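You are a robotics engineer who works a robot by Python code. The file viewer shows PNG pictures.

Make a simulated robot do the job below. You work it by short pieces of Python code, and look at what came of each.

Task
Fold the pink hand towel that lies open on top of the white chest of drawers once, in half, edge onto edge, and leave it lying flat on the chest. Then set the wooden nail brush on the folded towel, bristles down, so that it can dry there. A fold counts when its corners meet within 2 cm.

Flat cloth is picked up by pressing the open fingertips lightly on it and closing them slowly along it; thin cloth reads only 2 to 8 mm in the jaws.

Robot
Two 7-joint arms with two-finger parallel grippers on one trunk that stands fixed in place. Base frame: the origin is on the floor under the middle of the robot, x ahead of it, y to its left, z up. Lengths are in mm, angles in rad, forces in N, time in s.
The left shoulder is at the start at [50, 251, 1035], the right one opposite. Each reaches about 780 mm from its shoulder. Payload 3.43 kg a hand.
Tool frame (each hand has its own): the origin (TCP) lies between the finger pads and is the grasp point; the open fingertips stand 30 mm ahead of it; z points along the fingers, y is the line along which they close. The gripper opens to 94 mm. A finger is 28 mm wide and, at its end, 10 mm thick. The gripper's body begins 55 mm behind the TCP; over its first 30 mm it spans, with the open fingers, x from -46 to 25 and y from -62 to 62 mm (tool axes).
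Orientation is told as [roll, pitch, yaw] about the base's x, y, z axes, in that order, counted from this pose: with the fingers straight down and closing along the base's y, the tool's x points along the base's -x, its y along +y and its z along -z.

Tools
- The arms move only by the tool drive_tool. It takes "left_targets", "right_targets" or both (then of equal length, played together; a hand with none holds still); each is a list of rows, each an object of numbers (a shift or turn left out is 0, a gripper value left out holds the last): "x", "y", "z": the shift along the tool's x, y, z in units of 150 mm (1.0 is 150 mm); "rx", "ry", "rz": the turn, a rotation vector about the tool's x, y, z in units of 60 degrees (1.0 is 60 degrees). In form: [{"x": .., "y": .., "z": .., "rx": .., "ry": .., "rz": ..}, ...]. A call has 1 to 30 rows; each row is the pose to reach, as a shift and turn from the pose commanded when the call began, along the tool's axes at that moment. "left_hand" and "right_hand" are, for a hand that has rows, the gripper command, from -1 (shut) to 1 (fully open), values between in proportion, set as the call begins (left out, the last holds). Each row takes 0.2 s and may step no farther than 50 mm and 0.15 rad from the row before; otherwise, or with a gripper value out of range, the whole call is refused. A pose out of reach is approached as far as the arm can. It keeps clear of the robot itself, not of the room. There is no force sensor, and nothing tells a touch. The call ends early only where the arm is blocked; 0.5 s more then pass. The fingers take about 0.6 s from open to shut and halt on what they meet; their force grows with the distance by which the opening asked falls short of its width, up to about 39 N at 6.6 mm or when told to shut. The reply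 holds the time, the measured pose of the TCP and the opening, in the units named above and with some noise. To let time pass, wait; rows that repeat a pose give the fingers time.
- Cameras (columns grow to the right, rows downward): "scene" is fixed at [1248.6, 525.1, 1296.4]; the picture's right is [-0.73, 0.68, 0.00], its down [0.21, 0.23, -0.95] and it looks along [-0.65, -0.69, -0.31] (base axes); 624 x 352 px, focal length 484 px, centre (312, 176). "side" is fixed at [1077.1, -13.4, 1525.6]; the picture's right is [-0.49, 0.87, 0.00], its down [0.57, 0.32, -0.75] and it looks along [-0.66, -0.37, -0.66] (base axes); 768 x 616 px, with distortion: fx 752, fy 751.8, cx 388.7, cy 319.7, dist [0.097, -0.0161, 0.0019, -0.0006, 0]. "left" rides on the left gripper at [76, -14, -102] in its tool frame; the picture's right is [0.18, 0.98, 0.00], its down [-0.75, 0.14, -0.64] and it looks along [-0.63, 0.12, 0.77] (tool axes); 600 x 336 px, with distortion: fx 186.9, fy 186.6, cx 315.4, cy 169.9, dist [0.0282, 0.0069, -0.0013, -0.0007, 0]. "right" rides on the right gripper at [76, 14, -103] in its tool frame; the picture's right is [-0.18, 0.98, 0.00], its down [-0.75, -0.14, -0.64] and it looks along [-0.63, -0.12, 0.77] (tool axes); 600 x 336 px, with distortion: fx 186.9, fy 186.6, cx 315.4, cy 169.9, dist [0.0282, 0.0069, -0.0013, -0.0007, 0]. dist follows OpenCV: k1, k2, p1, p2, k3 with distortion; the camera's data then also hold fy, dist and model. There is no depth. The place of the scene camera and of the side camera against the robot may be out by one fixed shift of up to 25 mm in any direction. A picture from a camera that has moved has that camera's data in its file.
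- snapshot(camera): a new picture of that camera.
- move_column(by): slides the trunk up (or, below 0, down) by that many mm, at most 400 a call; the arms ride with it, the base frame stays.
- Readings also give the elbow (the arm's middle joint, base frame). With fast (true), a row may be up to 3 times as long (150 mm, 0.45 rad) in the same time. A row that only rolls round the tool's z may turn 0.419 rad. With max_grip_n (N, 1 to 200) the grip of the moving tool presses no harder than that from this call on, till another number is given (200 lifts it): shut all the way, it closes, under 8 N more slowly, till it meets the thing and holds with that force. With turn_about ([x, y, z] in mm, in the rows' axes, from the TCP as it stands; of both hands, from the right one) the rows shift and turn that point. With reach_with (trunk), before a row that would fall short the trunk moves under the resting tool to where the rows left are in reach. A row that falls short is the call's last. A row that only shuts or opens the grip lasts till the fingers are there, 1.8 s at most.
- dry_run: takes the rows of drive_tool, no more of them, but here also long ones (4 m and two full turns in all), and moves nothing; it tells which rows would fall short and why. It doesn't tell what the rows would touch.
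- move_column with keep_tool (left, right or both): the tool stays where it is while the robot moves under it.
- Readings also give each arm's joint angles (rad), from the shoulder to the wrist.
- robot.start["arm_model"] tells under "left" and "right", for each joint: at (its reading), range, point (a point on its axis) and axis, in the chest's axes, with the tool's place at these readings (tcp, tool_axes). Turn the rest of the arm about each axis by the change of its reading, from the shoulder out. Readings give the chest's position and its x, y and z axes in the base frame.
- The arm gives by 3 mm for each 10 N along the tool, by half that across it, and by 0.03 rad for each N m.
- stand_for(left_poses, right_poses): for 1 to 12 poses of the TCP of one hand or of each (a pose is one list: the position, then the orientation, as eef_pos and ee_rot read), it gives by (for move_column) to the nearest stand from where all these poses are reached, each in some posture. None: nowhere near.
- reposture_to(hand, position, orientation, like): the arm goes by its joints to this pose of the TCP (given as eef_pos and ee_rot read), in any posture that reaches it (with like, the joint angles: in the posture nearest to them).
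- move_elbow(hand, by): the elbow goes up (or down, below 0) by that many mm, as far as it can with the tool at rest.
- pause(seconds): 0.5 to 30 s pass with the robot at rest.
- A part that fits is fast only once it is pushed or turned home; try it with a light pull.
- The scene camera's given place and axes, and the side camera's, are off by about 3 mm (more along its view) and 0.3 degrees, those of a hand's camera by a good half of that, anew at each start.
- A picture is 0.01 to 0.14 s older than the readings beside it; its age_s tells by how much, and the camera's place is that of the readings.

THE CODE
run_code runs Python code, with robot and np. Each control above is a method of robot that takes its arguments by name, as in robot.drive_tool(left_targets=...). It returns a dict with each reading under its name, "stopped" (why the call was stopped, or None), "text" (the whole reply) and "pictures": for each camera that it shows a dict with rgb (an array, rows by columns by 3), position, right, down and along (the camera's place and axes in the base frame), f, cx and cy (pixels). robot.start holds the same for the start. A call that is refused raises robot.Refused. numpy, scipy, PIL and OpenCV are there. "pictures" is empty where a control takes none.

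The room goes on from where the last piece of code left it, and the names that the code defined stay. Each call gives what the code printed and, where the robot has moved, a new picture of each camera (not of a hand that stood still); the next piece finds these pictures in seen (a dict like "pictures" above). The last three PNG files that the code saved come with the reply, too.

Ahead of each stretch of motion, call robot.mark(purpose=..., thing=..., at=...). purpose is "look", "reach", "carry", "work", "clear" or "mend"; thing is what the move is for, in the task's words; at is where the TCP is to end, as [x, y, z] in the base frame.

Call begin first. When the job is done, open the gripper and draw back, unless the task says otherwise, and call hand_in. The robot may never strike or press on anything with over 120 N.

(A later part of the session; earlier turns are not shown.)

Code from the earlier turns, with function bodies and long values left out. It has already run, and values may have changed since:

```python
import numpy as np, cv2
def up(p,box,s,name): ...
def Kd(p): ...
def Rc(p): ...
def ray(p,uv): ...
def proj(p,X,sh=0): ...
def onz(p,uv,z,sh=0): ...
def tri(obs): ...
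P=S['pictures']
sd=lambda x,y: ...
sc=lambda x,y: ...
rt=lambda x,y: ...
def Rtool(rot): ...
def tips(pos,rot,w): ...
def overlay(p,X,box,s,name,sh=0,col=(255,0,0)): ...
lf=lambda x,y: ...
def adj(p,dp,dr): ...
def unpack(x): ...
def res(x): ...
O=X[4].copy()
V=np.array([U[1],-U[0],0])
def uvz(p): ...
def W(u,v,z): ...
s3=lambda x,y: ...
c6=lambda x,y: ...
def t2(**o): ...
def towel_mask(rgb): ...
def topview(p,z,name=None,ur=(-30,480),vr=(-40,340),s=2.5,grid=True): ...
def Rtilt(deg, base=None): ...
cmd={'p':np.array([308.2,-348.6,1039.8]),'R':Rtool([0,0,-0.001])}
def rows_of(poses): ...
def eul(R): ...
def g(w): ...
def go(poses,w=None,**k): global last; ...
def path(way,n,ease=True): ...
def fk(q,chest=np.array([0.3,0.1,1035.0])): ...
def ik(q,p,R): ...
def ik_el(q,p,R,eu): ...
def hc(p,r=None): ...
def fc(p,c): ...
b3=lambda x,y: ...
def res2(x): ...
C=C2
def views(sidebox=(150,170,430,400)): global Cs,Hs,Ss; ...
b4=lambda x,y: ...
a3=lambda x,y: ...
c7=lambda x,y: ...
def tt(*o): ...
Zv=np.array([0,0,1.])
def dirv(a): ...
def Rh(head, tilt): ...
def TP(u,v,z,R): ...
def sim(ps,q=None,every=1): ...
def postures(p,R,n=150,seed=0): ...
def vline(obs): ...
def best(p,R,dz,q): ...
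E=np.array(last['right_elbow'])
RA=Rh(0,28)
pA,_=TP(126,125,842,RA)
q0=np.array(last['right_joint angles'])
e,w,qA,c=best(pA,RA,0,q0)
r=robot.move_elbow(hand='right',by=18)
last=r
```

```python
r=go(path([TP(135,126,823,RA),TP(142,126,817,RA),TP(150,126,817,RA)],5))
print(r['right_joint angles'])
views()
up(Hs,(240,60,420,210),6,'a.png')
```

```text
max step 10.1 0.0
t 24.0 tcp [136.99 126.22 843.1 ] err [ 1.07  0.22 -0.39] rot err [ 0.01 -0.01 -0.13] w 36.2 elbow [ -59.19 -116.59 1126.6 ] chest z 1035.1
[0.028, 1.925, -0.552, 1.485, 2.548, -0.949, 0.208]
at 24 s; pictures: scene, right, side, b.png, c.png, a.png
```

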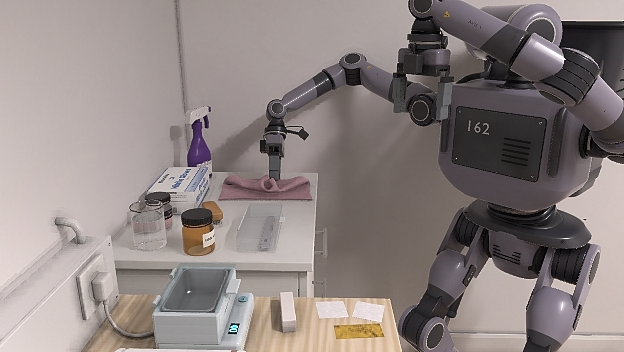

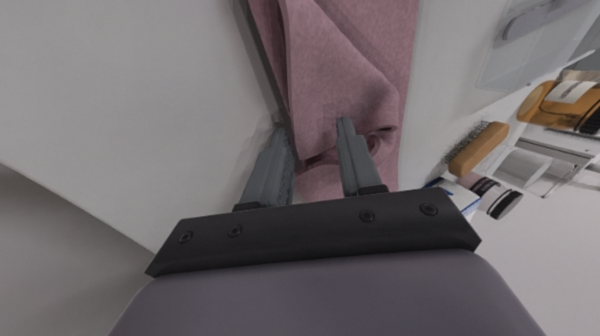

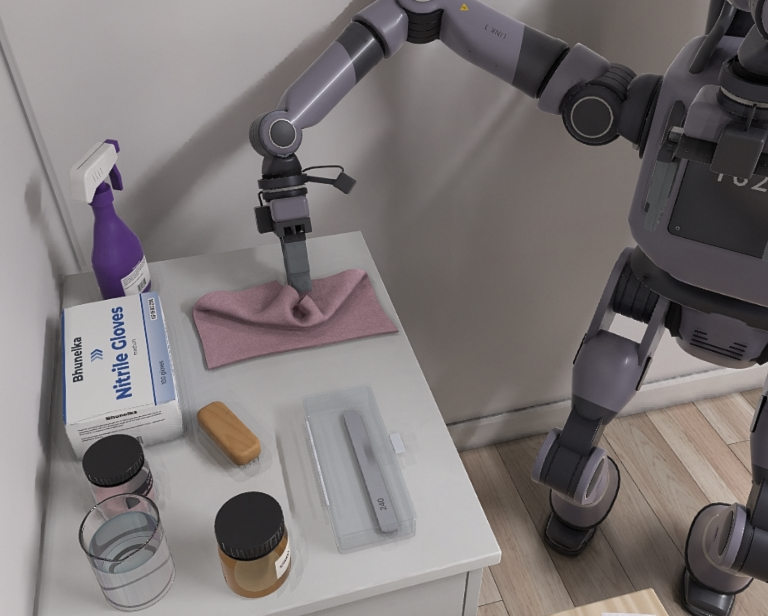

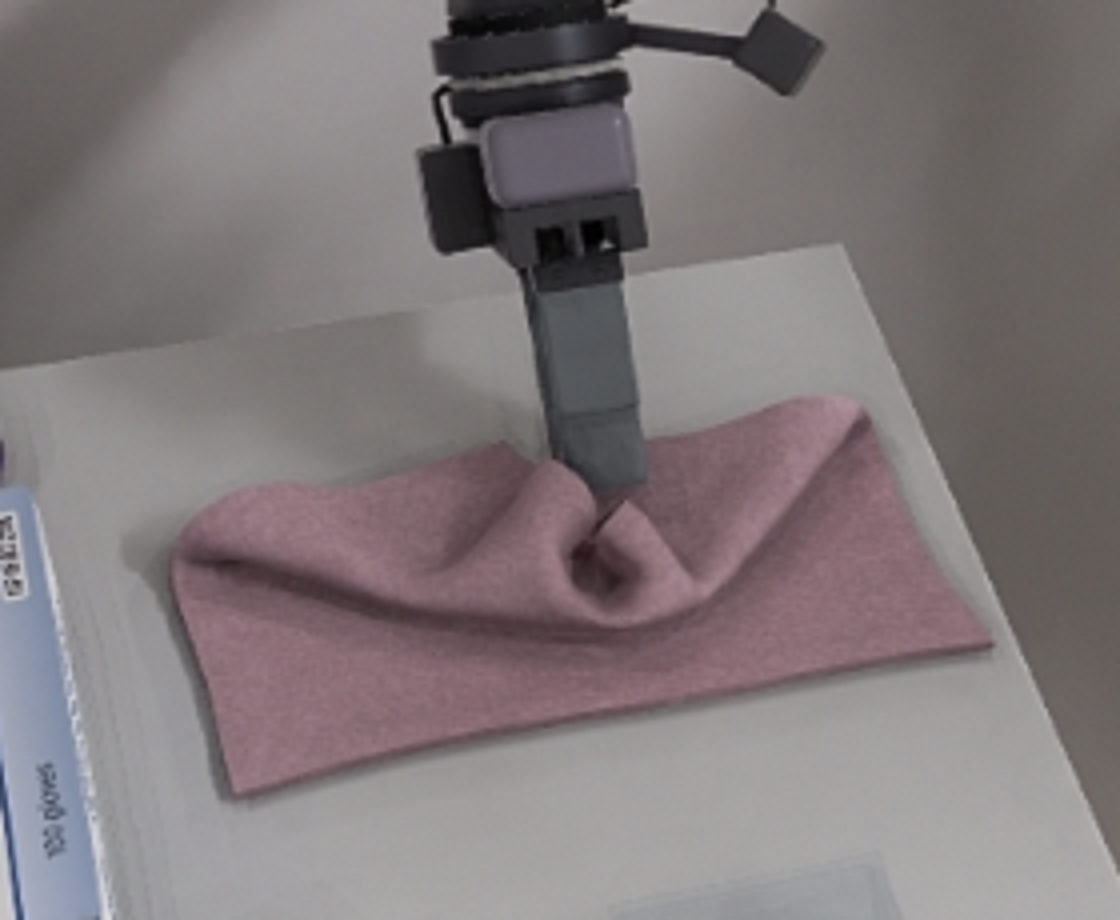

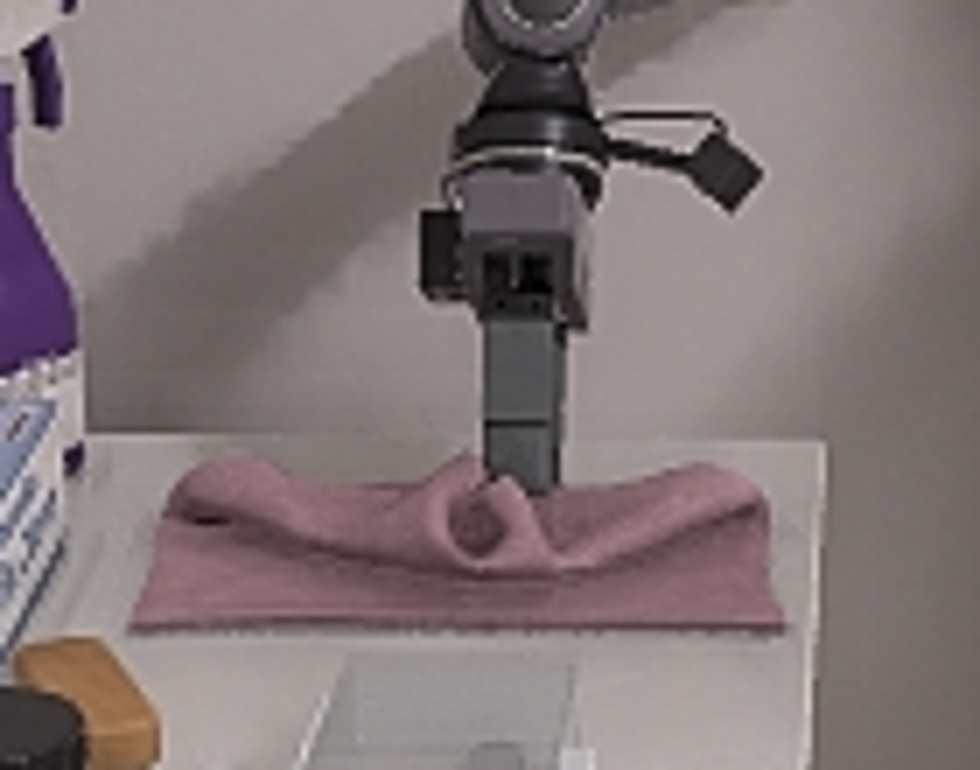

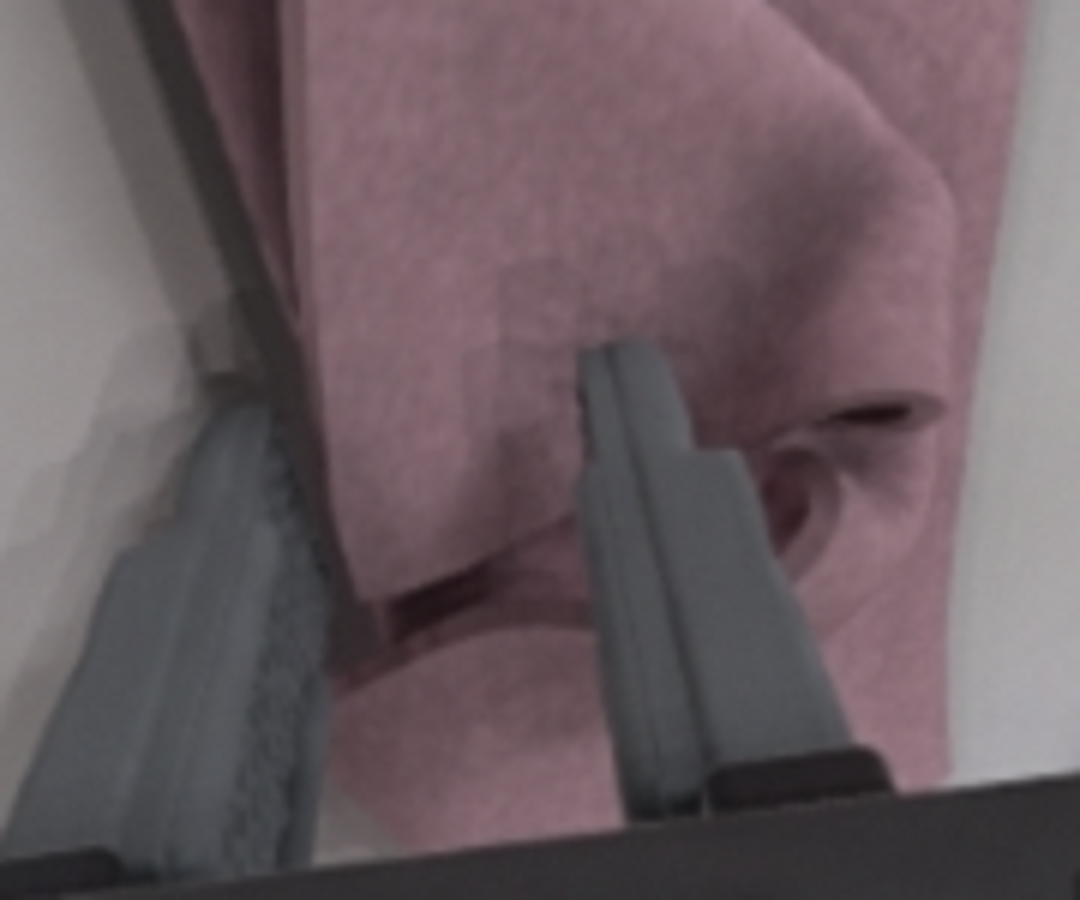

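```python
a6=lambda x,y:(240+x/6-.5,60+y/6-.5)
def onv(p,uv,v):
    o,d=ray(p,uv);return o+d*(v-(o-O)@V)/(d@V)
Rm=Rtool(last['right_ee_rot']);pm=np.array(last['right_eef_pos'])
tool=lambda Xw:Rm.T@(Xw-pm)
print('cam',uvz(Hs['position']))
for z in(808,812,816,820,824):
    Xw=onz(Hs,a6(365,598),z);print('corner',uvz(Xw),tool(Xw))
for uv in[(330,500),(318,350),(312,200)]:
    print('edge',[uvz(onz(Hs,a6(*uv),z)) for z in(818,824)])
for uv in [(385,635),(300,330),(230,140)]: print('fold',uvz(onz(Hs,a6(*uv),804)))
for uv,v in[((268,405),112),((333,585),140),((580,350),112)]:
    Xw=onv(Hs,a6(*uv),v);print('finger',uvz(Xw),tool(Xw))
```

```text
cam [105.73  52.11 939.78]
corner [141.04 147.3  808.  ] [-21.07 -12.87  32.91]
corner [139.97 144.41 812.  ] [-18.18 -11.94  28.87]
corner [138.89 141.52 816.  ] [-15.29 -11.02  24.84]
corner [137.82 138.63 820.  ] [-12.41 -10.09  20.8 ]
corner [136.75 135.74 824.  ] [-9.52 -9.16 16.76]
edge [array([137.64, 123.91, 818.  ]), array([136.07, 120.38, 824.  ])]
edge [array([141.51, 104.95, 818.  ]), array([139.75, 102.35, 824.  ])]
edge [array([145.47,  89.04, 818.  ]), array([143.52,  87.22, 824.  ])]
fold [143.5 158.3 804. ]
fold [144.04 107.67 804.  ]
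fold [142.37  84.2  804.  ]
finger [135.31 112.   811.43] [ 14.22 -16.39  27.16]
finger [136.05 140.   812.1 ] [-13.78 -15.36  26.94]
finger [169.56 112.   829.62] [14.3  22.39 27.18]
at 24 s; pictures: none, as the robot has not moved
```

```python
robot.mark(purpose='work',thing='pink hand towel: pinch the front corner',at=[float(x) for x in TP(146,126,816.5,RA)[0]])
r=go([TP(148,126,816,RA)],w=20)
views()
up(Hs,(240,60,420,210),6,'a.png')
```

```text
t 24.8 tcp [135.43 126.78 841.9 ] err [ 1.51  0.78 -0.59] rot err [ 0.09 -0.09 -0.19] w 20.2 elbow [ -61.52 -117.24 1122.  ] chest z 1033.0
at 25 s; pictures: scene, right, side, b.png, c.png, a.png
```

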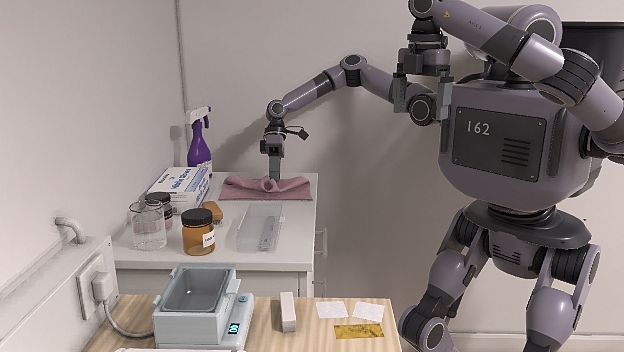

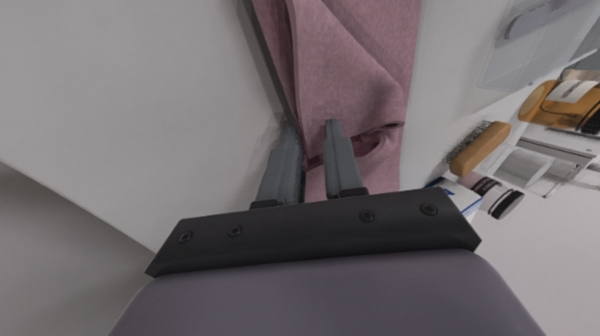

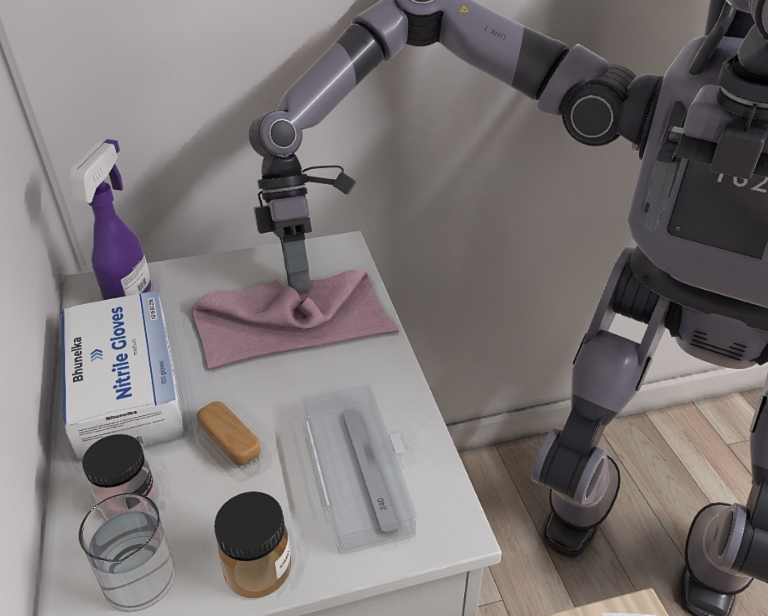

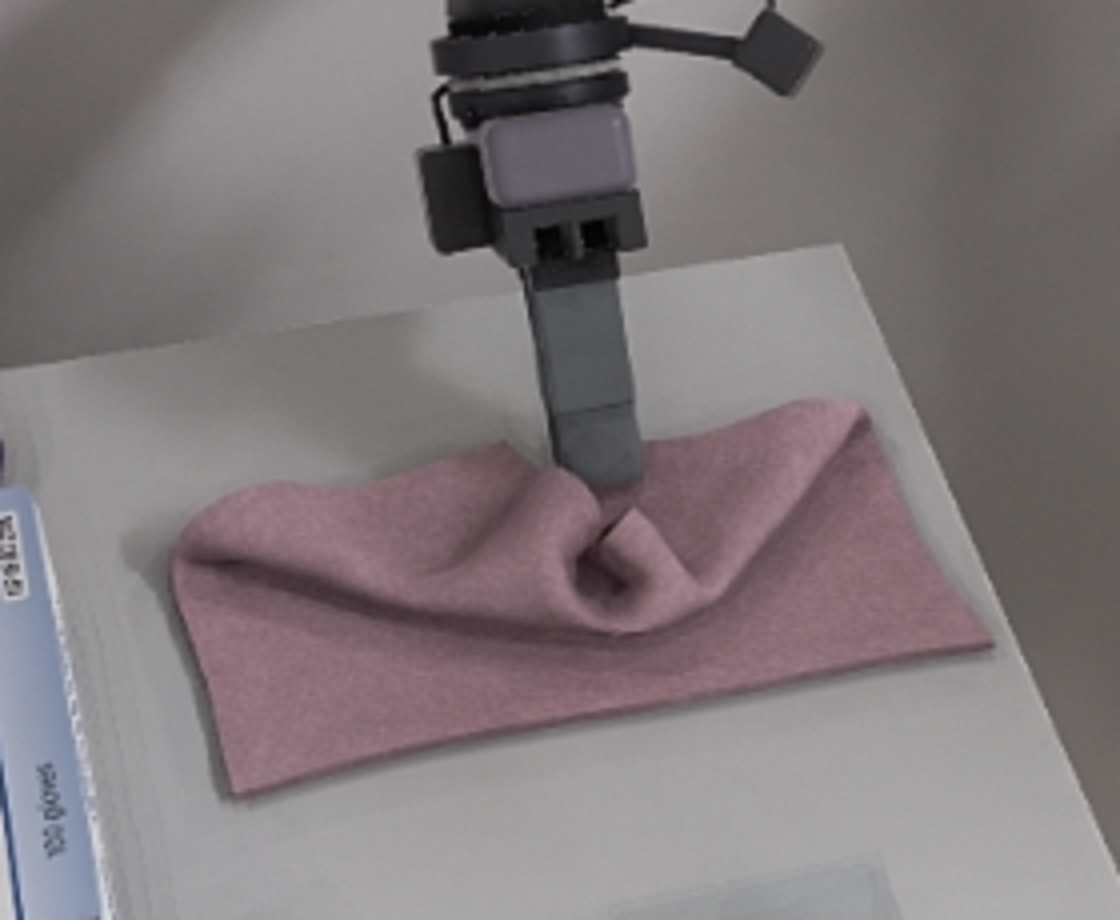

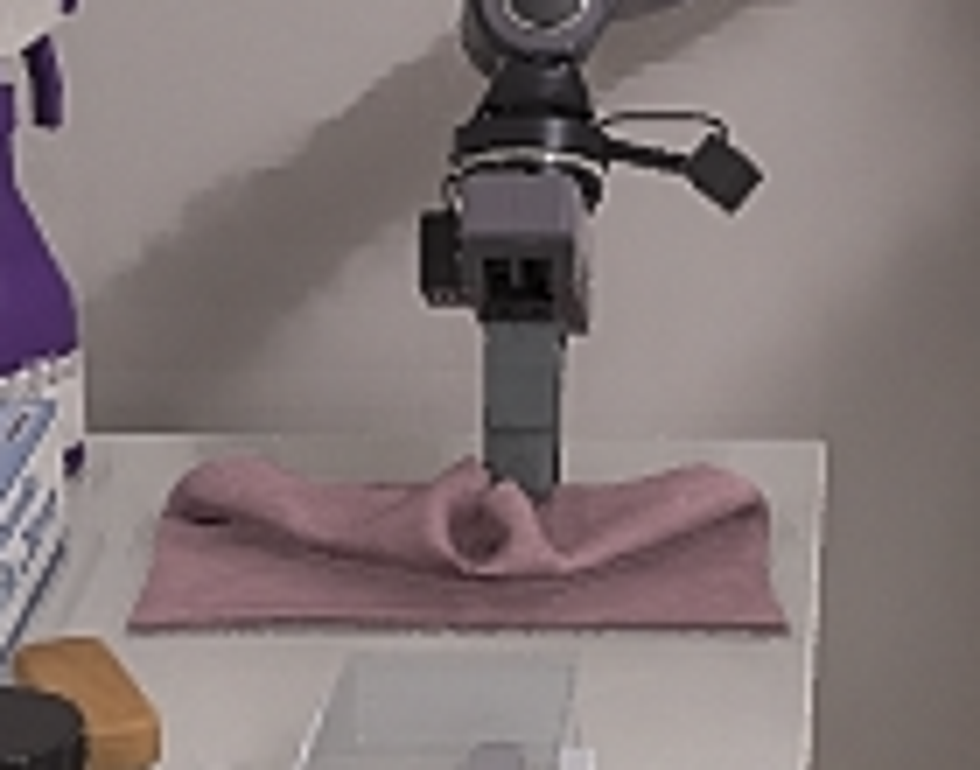

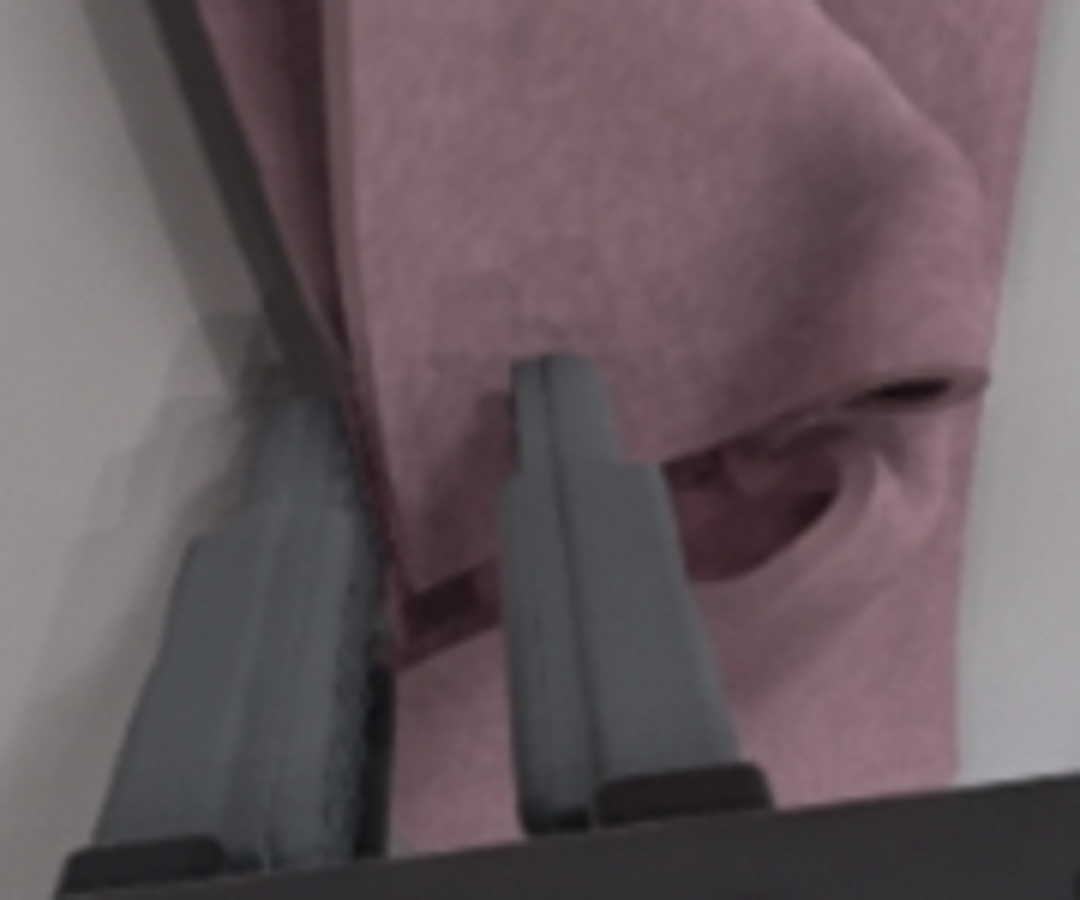

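```python
r=go([TP(148,126,813,Rh(0,26)),TP(147.5,126,811.5,Rh(0,24))])
print(r['right_joint angles'])
views()
up(Hs,(240,60,420,210),6,'a.png')
```

```text
t 25.7 tcp [135.86 126.08 838.7 ] err [ 0.56  0.08 -0.21] rot err [ 0.09 -0.09 -0.19] w 20.2 elbow [ -61.83 -113.42 1119.3 ] chest z 1032.8
[0.045, 1.894, -0.51, 1.496, 2.393, -0.984, 0.323]
at 26 s; pictures: scene, right, side, b.png, c.png, a.png
```

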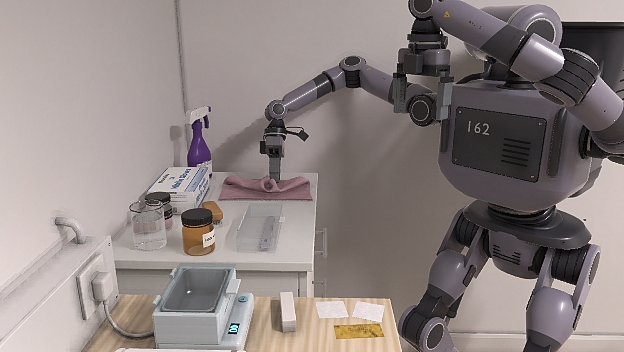

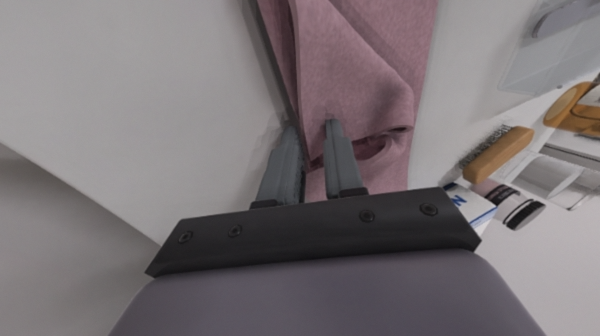

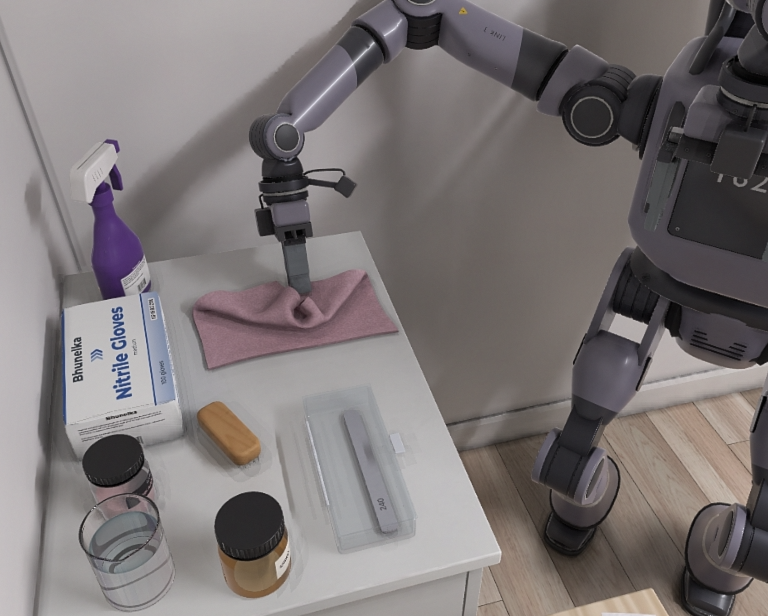

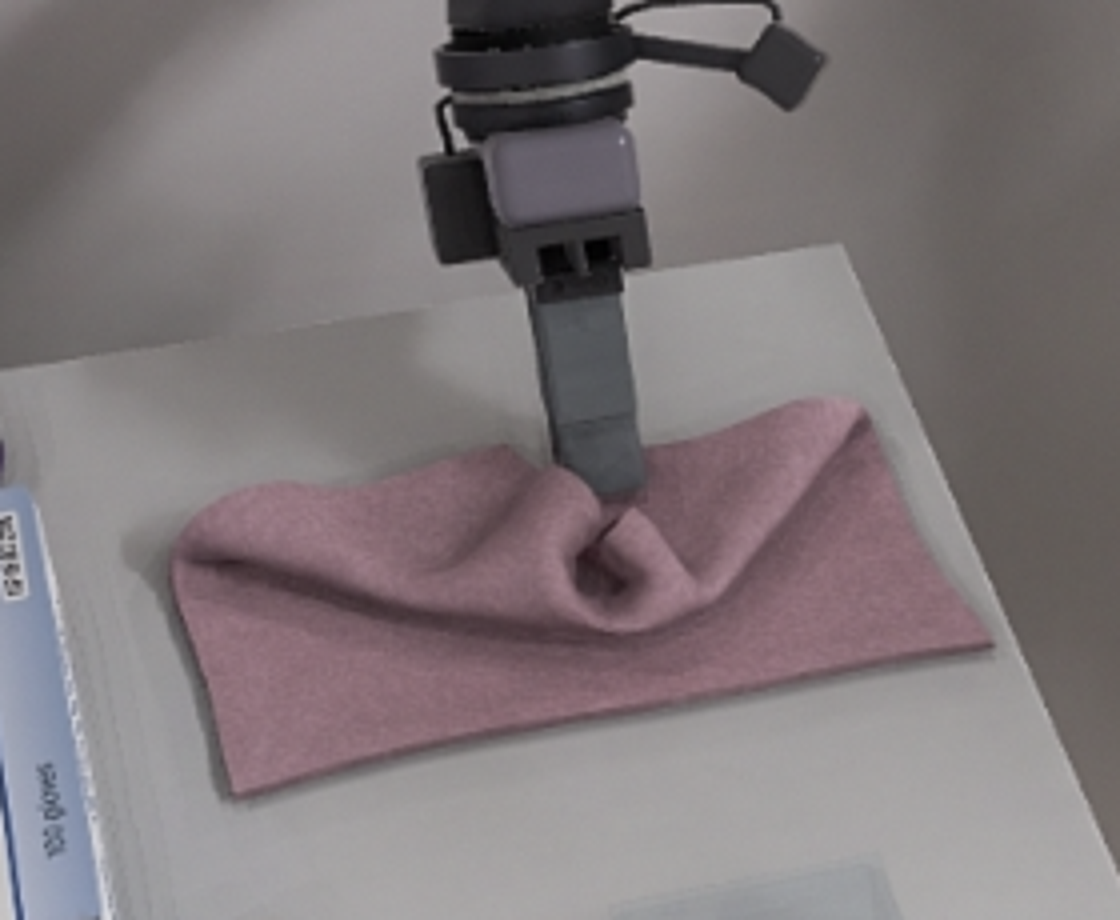

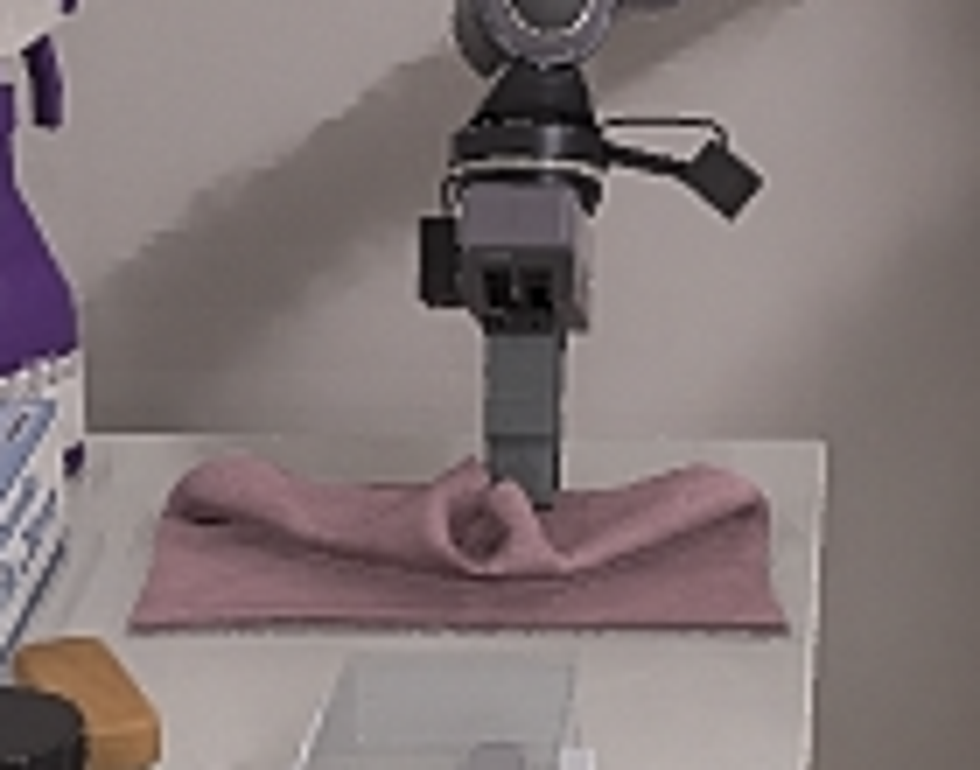

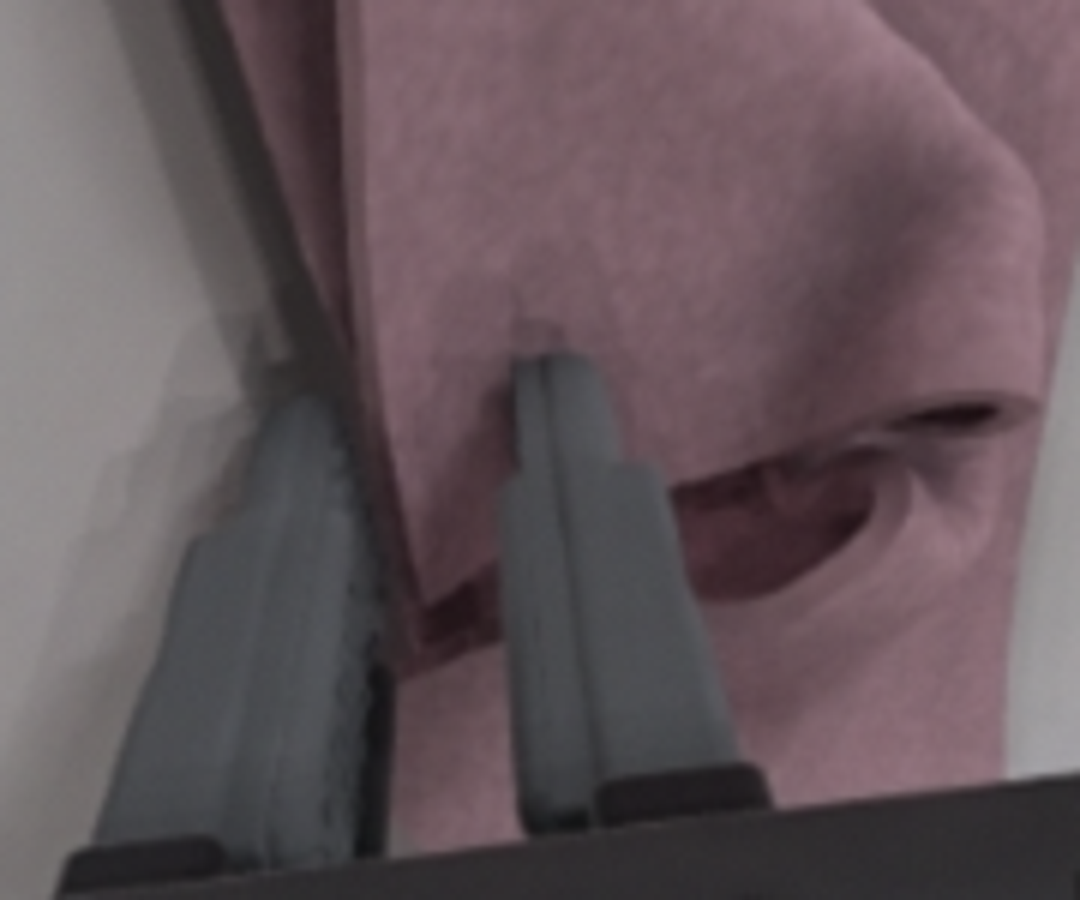

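```python
r=robot.move_elbow(hand='right',by=35);last=r
print(r['stopped'],uvz(r['right_eef_pos'])-uvz(cmd['p']),uvz(r['right_elbow']),r['right_joint angles'])
r=go([TP(142,126,811,Rh(0,24)),TP(137,126,811,Rh(0,24))])
print(r['right_joint angles'])
views()
up(Hs,(240,60,420,210),6,'a.png')
```

```text
None [ 0.56  0.22 -0.01] [ -40.3  -107.15 1146.4 ] [-0.12, 2.004, -0.496, 1.496, 2.604, -0.904, 0.195]
t 27.2 tcp [125.32 126.09 839.2 ] err [0.53 0.09 0.79] rot err [ 0.09 -0.09 -0.19] w 20.2 elbow [ -50.44 -113.57 1140.1 ] chest z 1034.5
[-0.051, 1.977, -0.543, 1.484, 2.567, -0.932, 0.194]
at 27 s; pictures: scene, right, side, b.png, c.png, a.png
```

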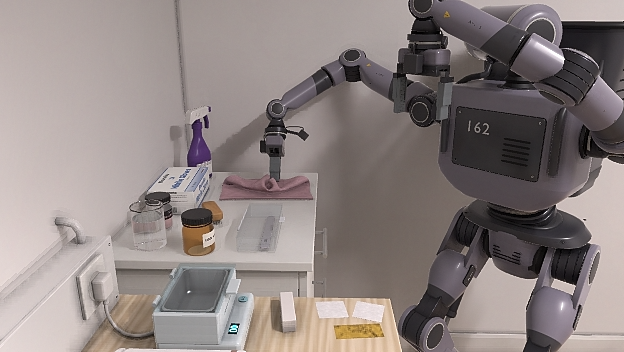

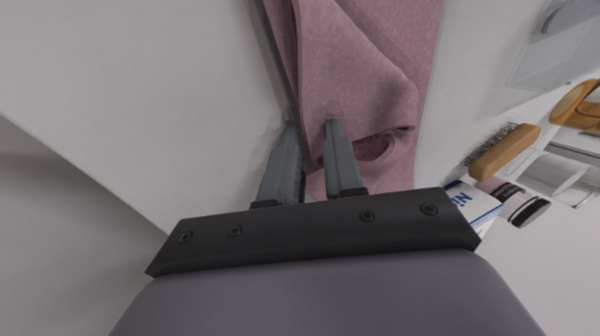

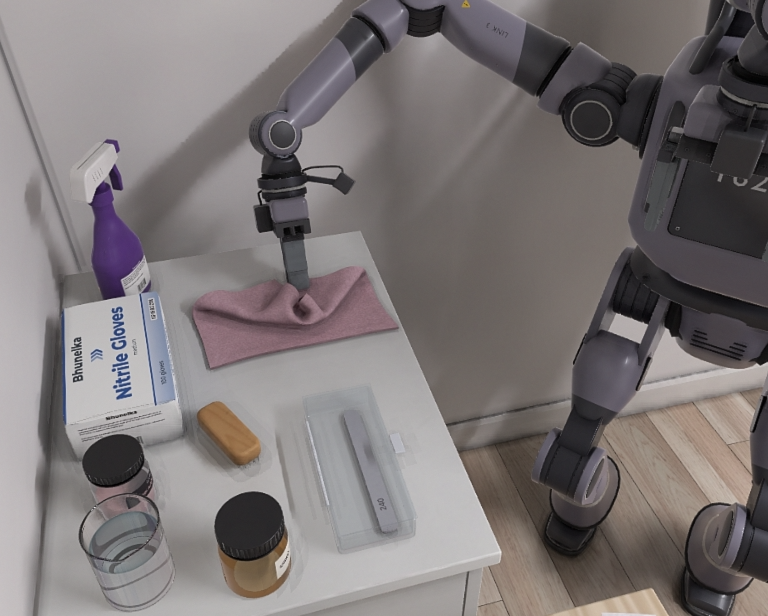

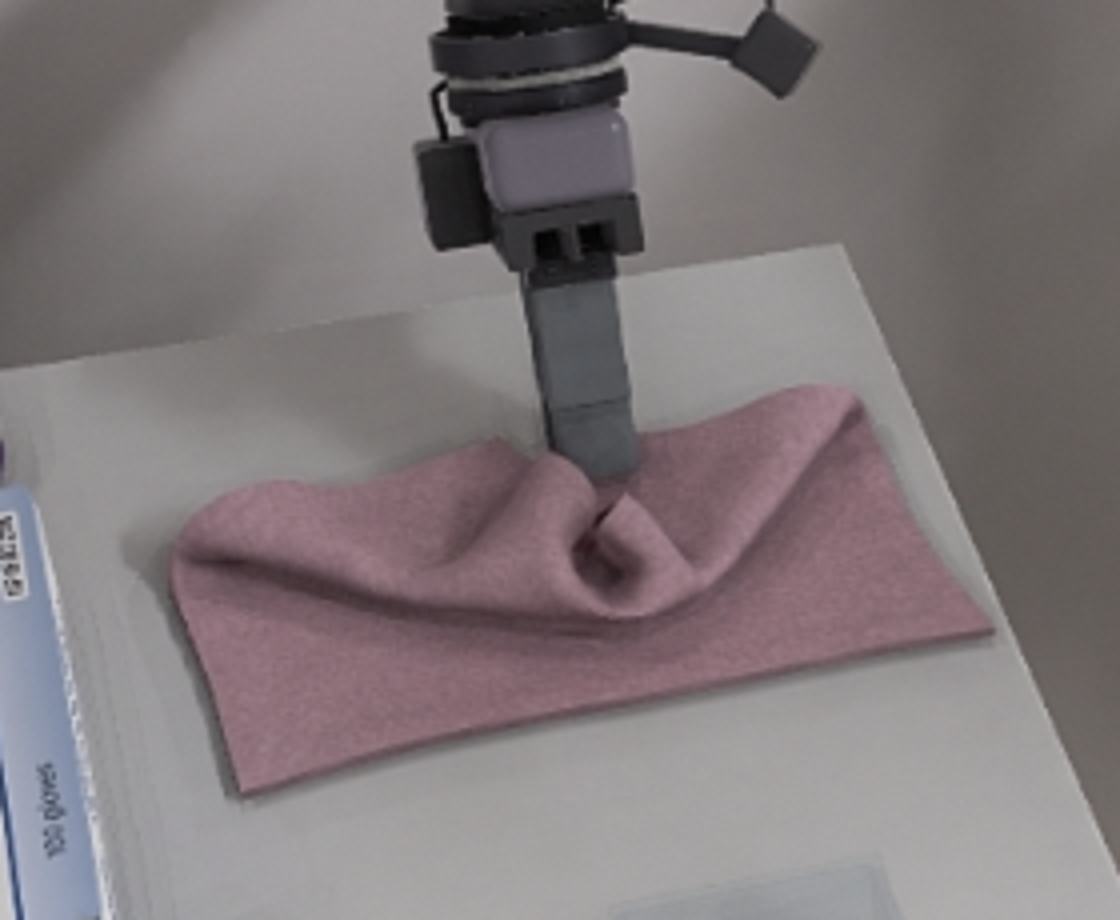

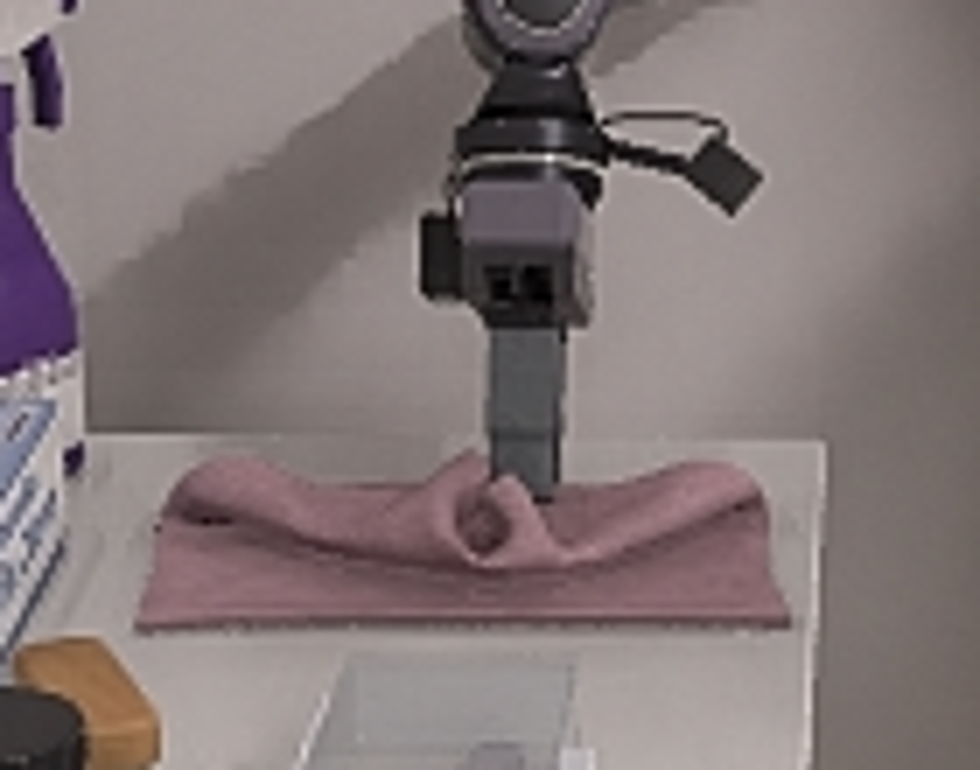

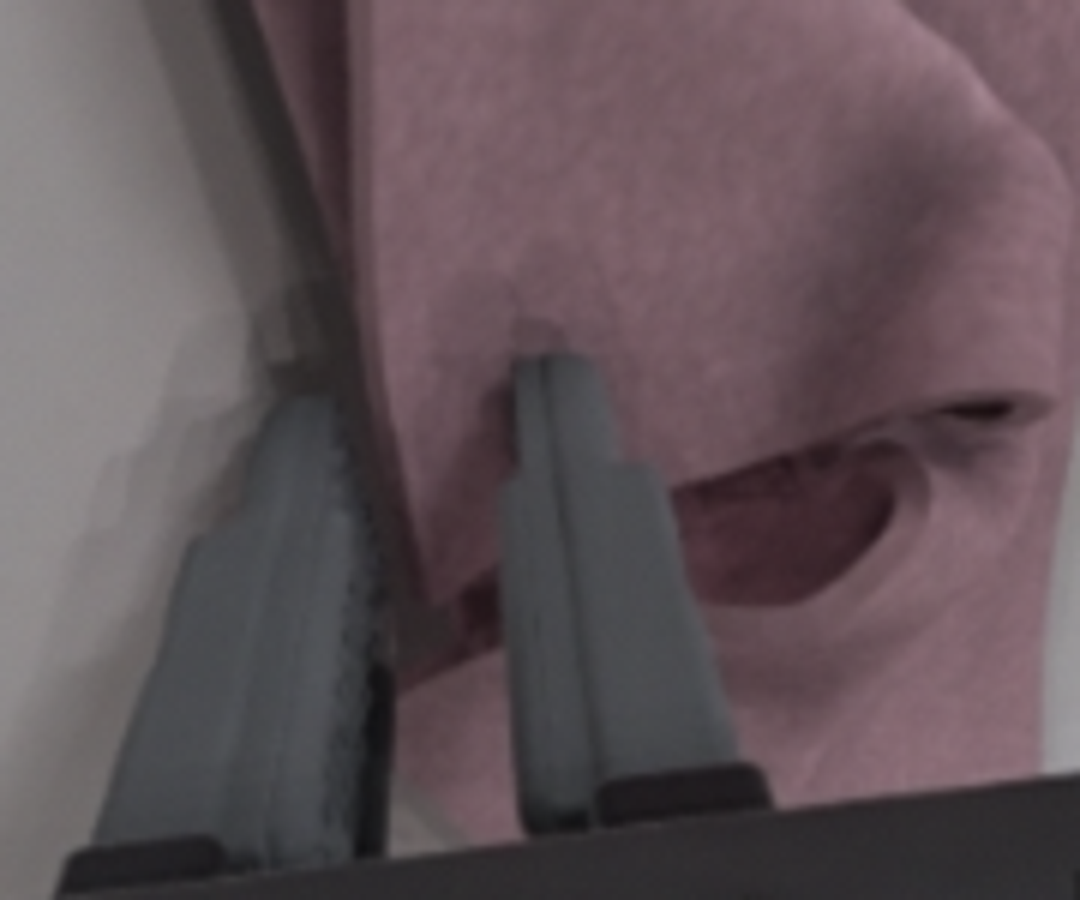

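```python
r=go([TP(139,126,812,Rh(0,24))],w=11)
views()
up(Hs,(260,90,380,200),9,'a.png')
```

```text
t 27.9 tcp [127.31 125.67 839.1 ] err [ 0.51 -0.33 -0.31] rot err [ 0.09 -0.09 -0.19] w 11.3 elbow [ -52.86 -110.9  1137.  ] chest z 1034.9
at 28 s; pictures: scene, right, side, b.png, c.png, a.png
```

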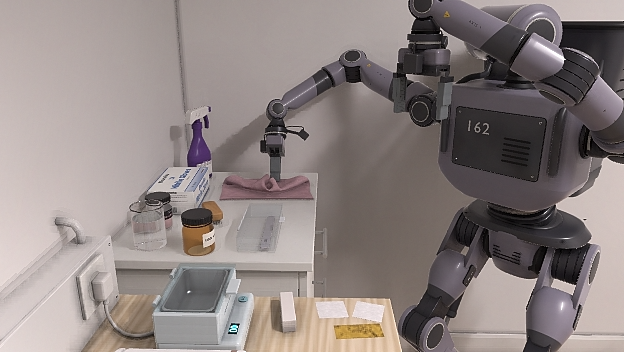

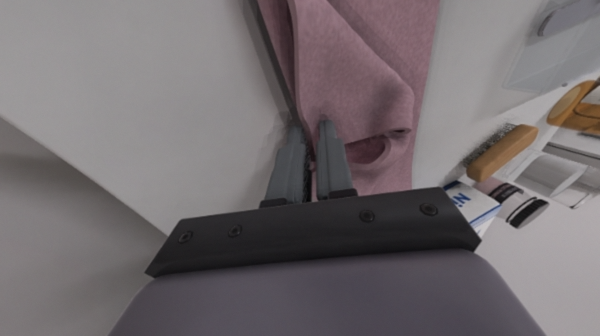

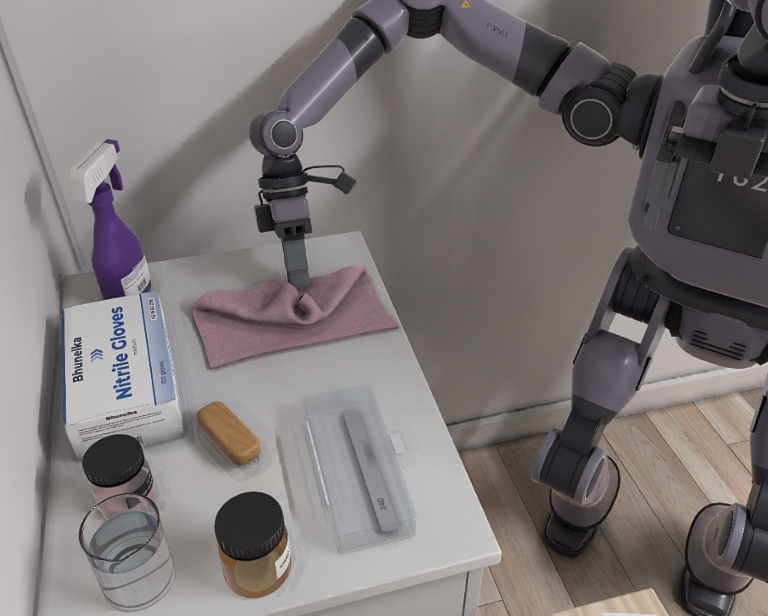

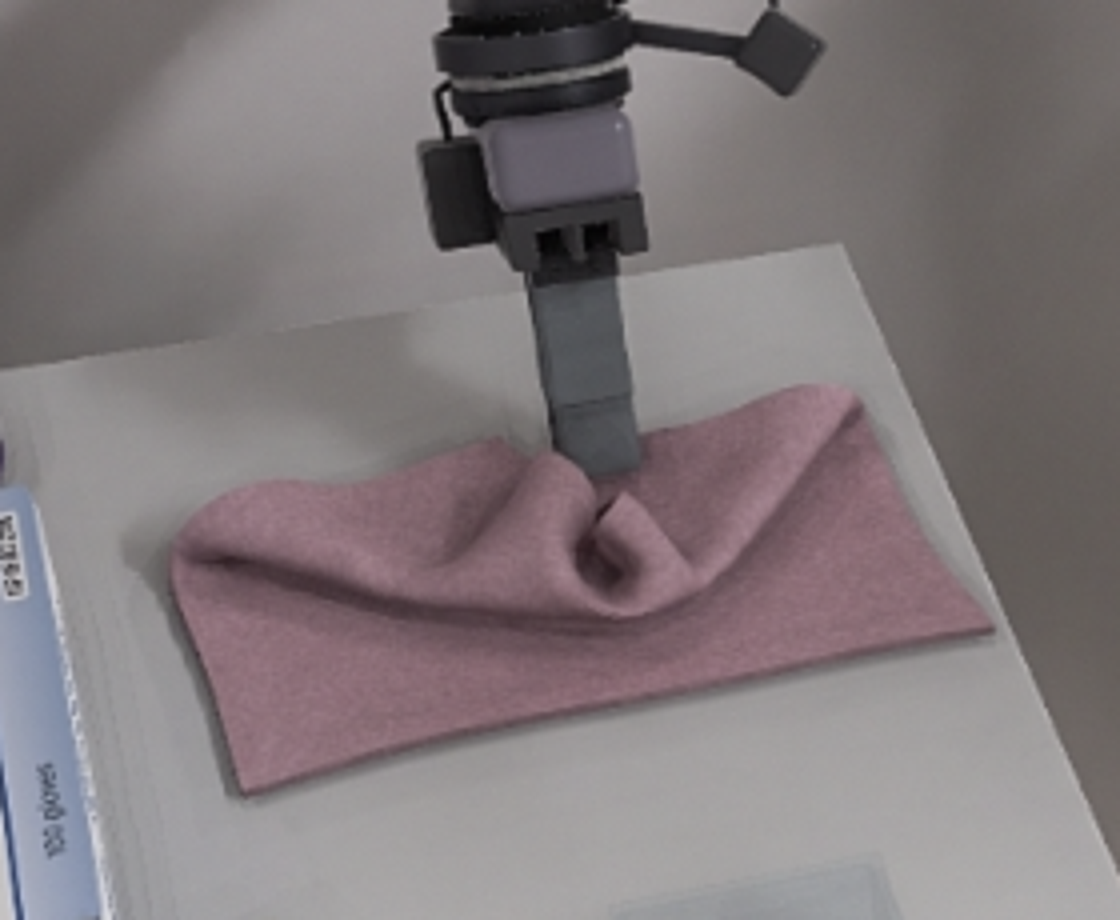

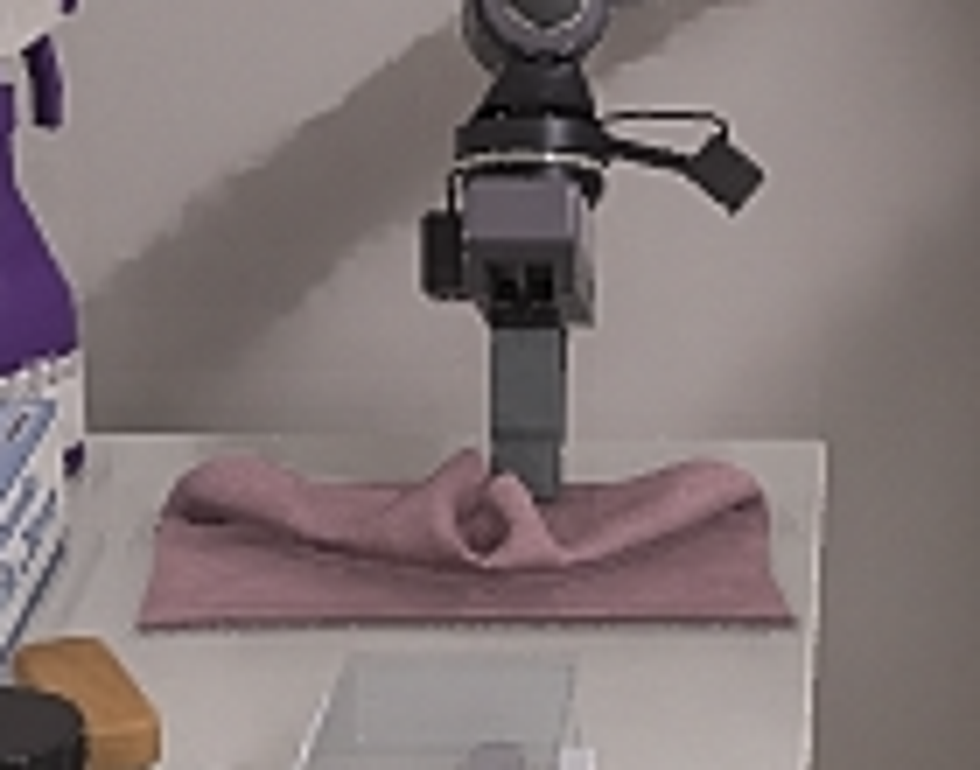

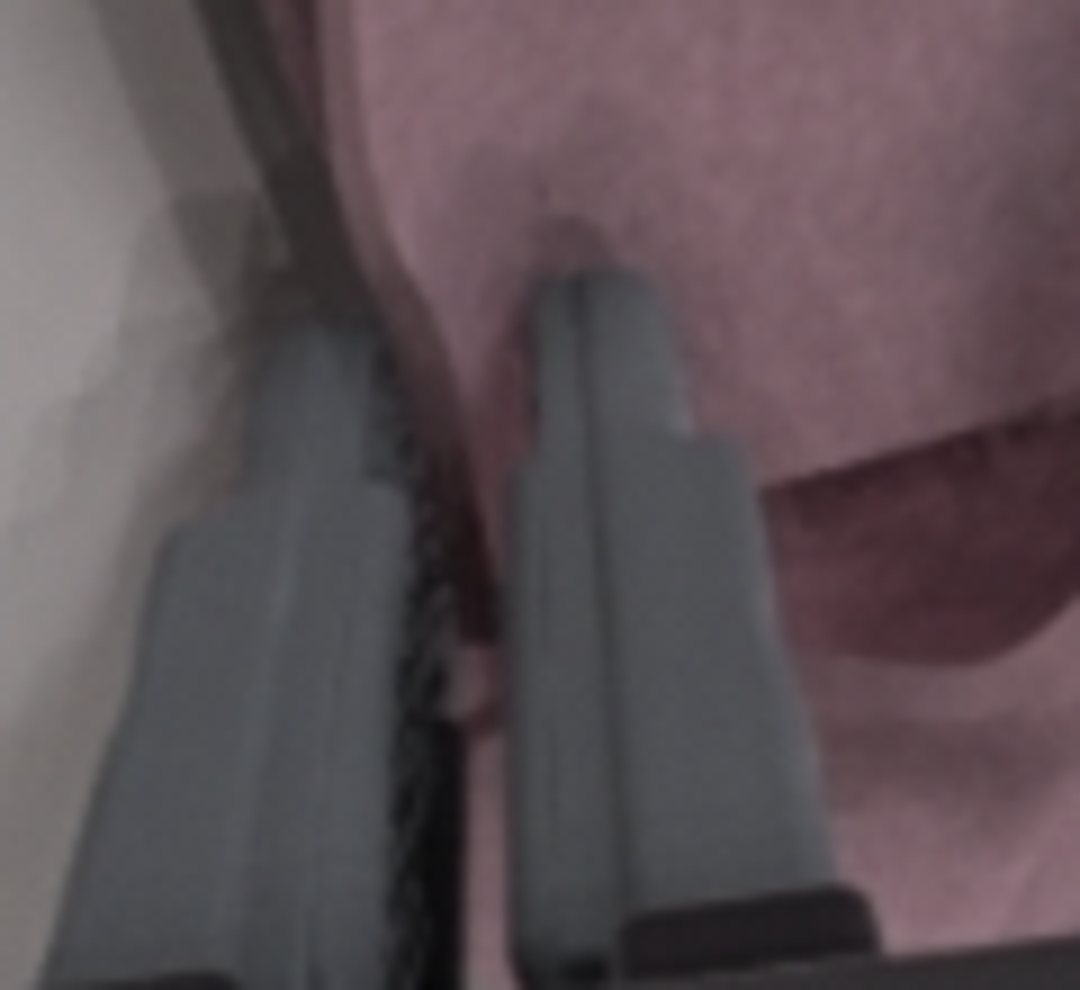

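```python
r=go([TP(139.5,126,812.5,Rh(0,24))],w=0)
views()
up(Hs,(260,90,380,200),9,'a.png')
b4=lambda x,y:(150+x/4-.5,170+y/4-.5)
for n,uv in dict(B=b4(994,627),C=b4(246,792)).items(): print(n,uvz(onz(Ss,uv,804)))
```

```text
t 29.1 tcp [127.37 125.89 838.9 ] err [ 0.08 -0.11 -1.01] rot err [-0.08 -0.09  0.1 ] w 3.7 elbow [ -54.63 -111.4  1133.6 ] chest z 1034.9
B [256.62   7.43 804.  ]
C [267.67 267.03 804.  ]
at 29 s; pictures: scene, right, side, b.png, c.png, a.png
```

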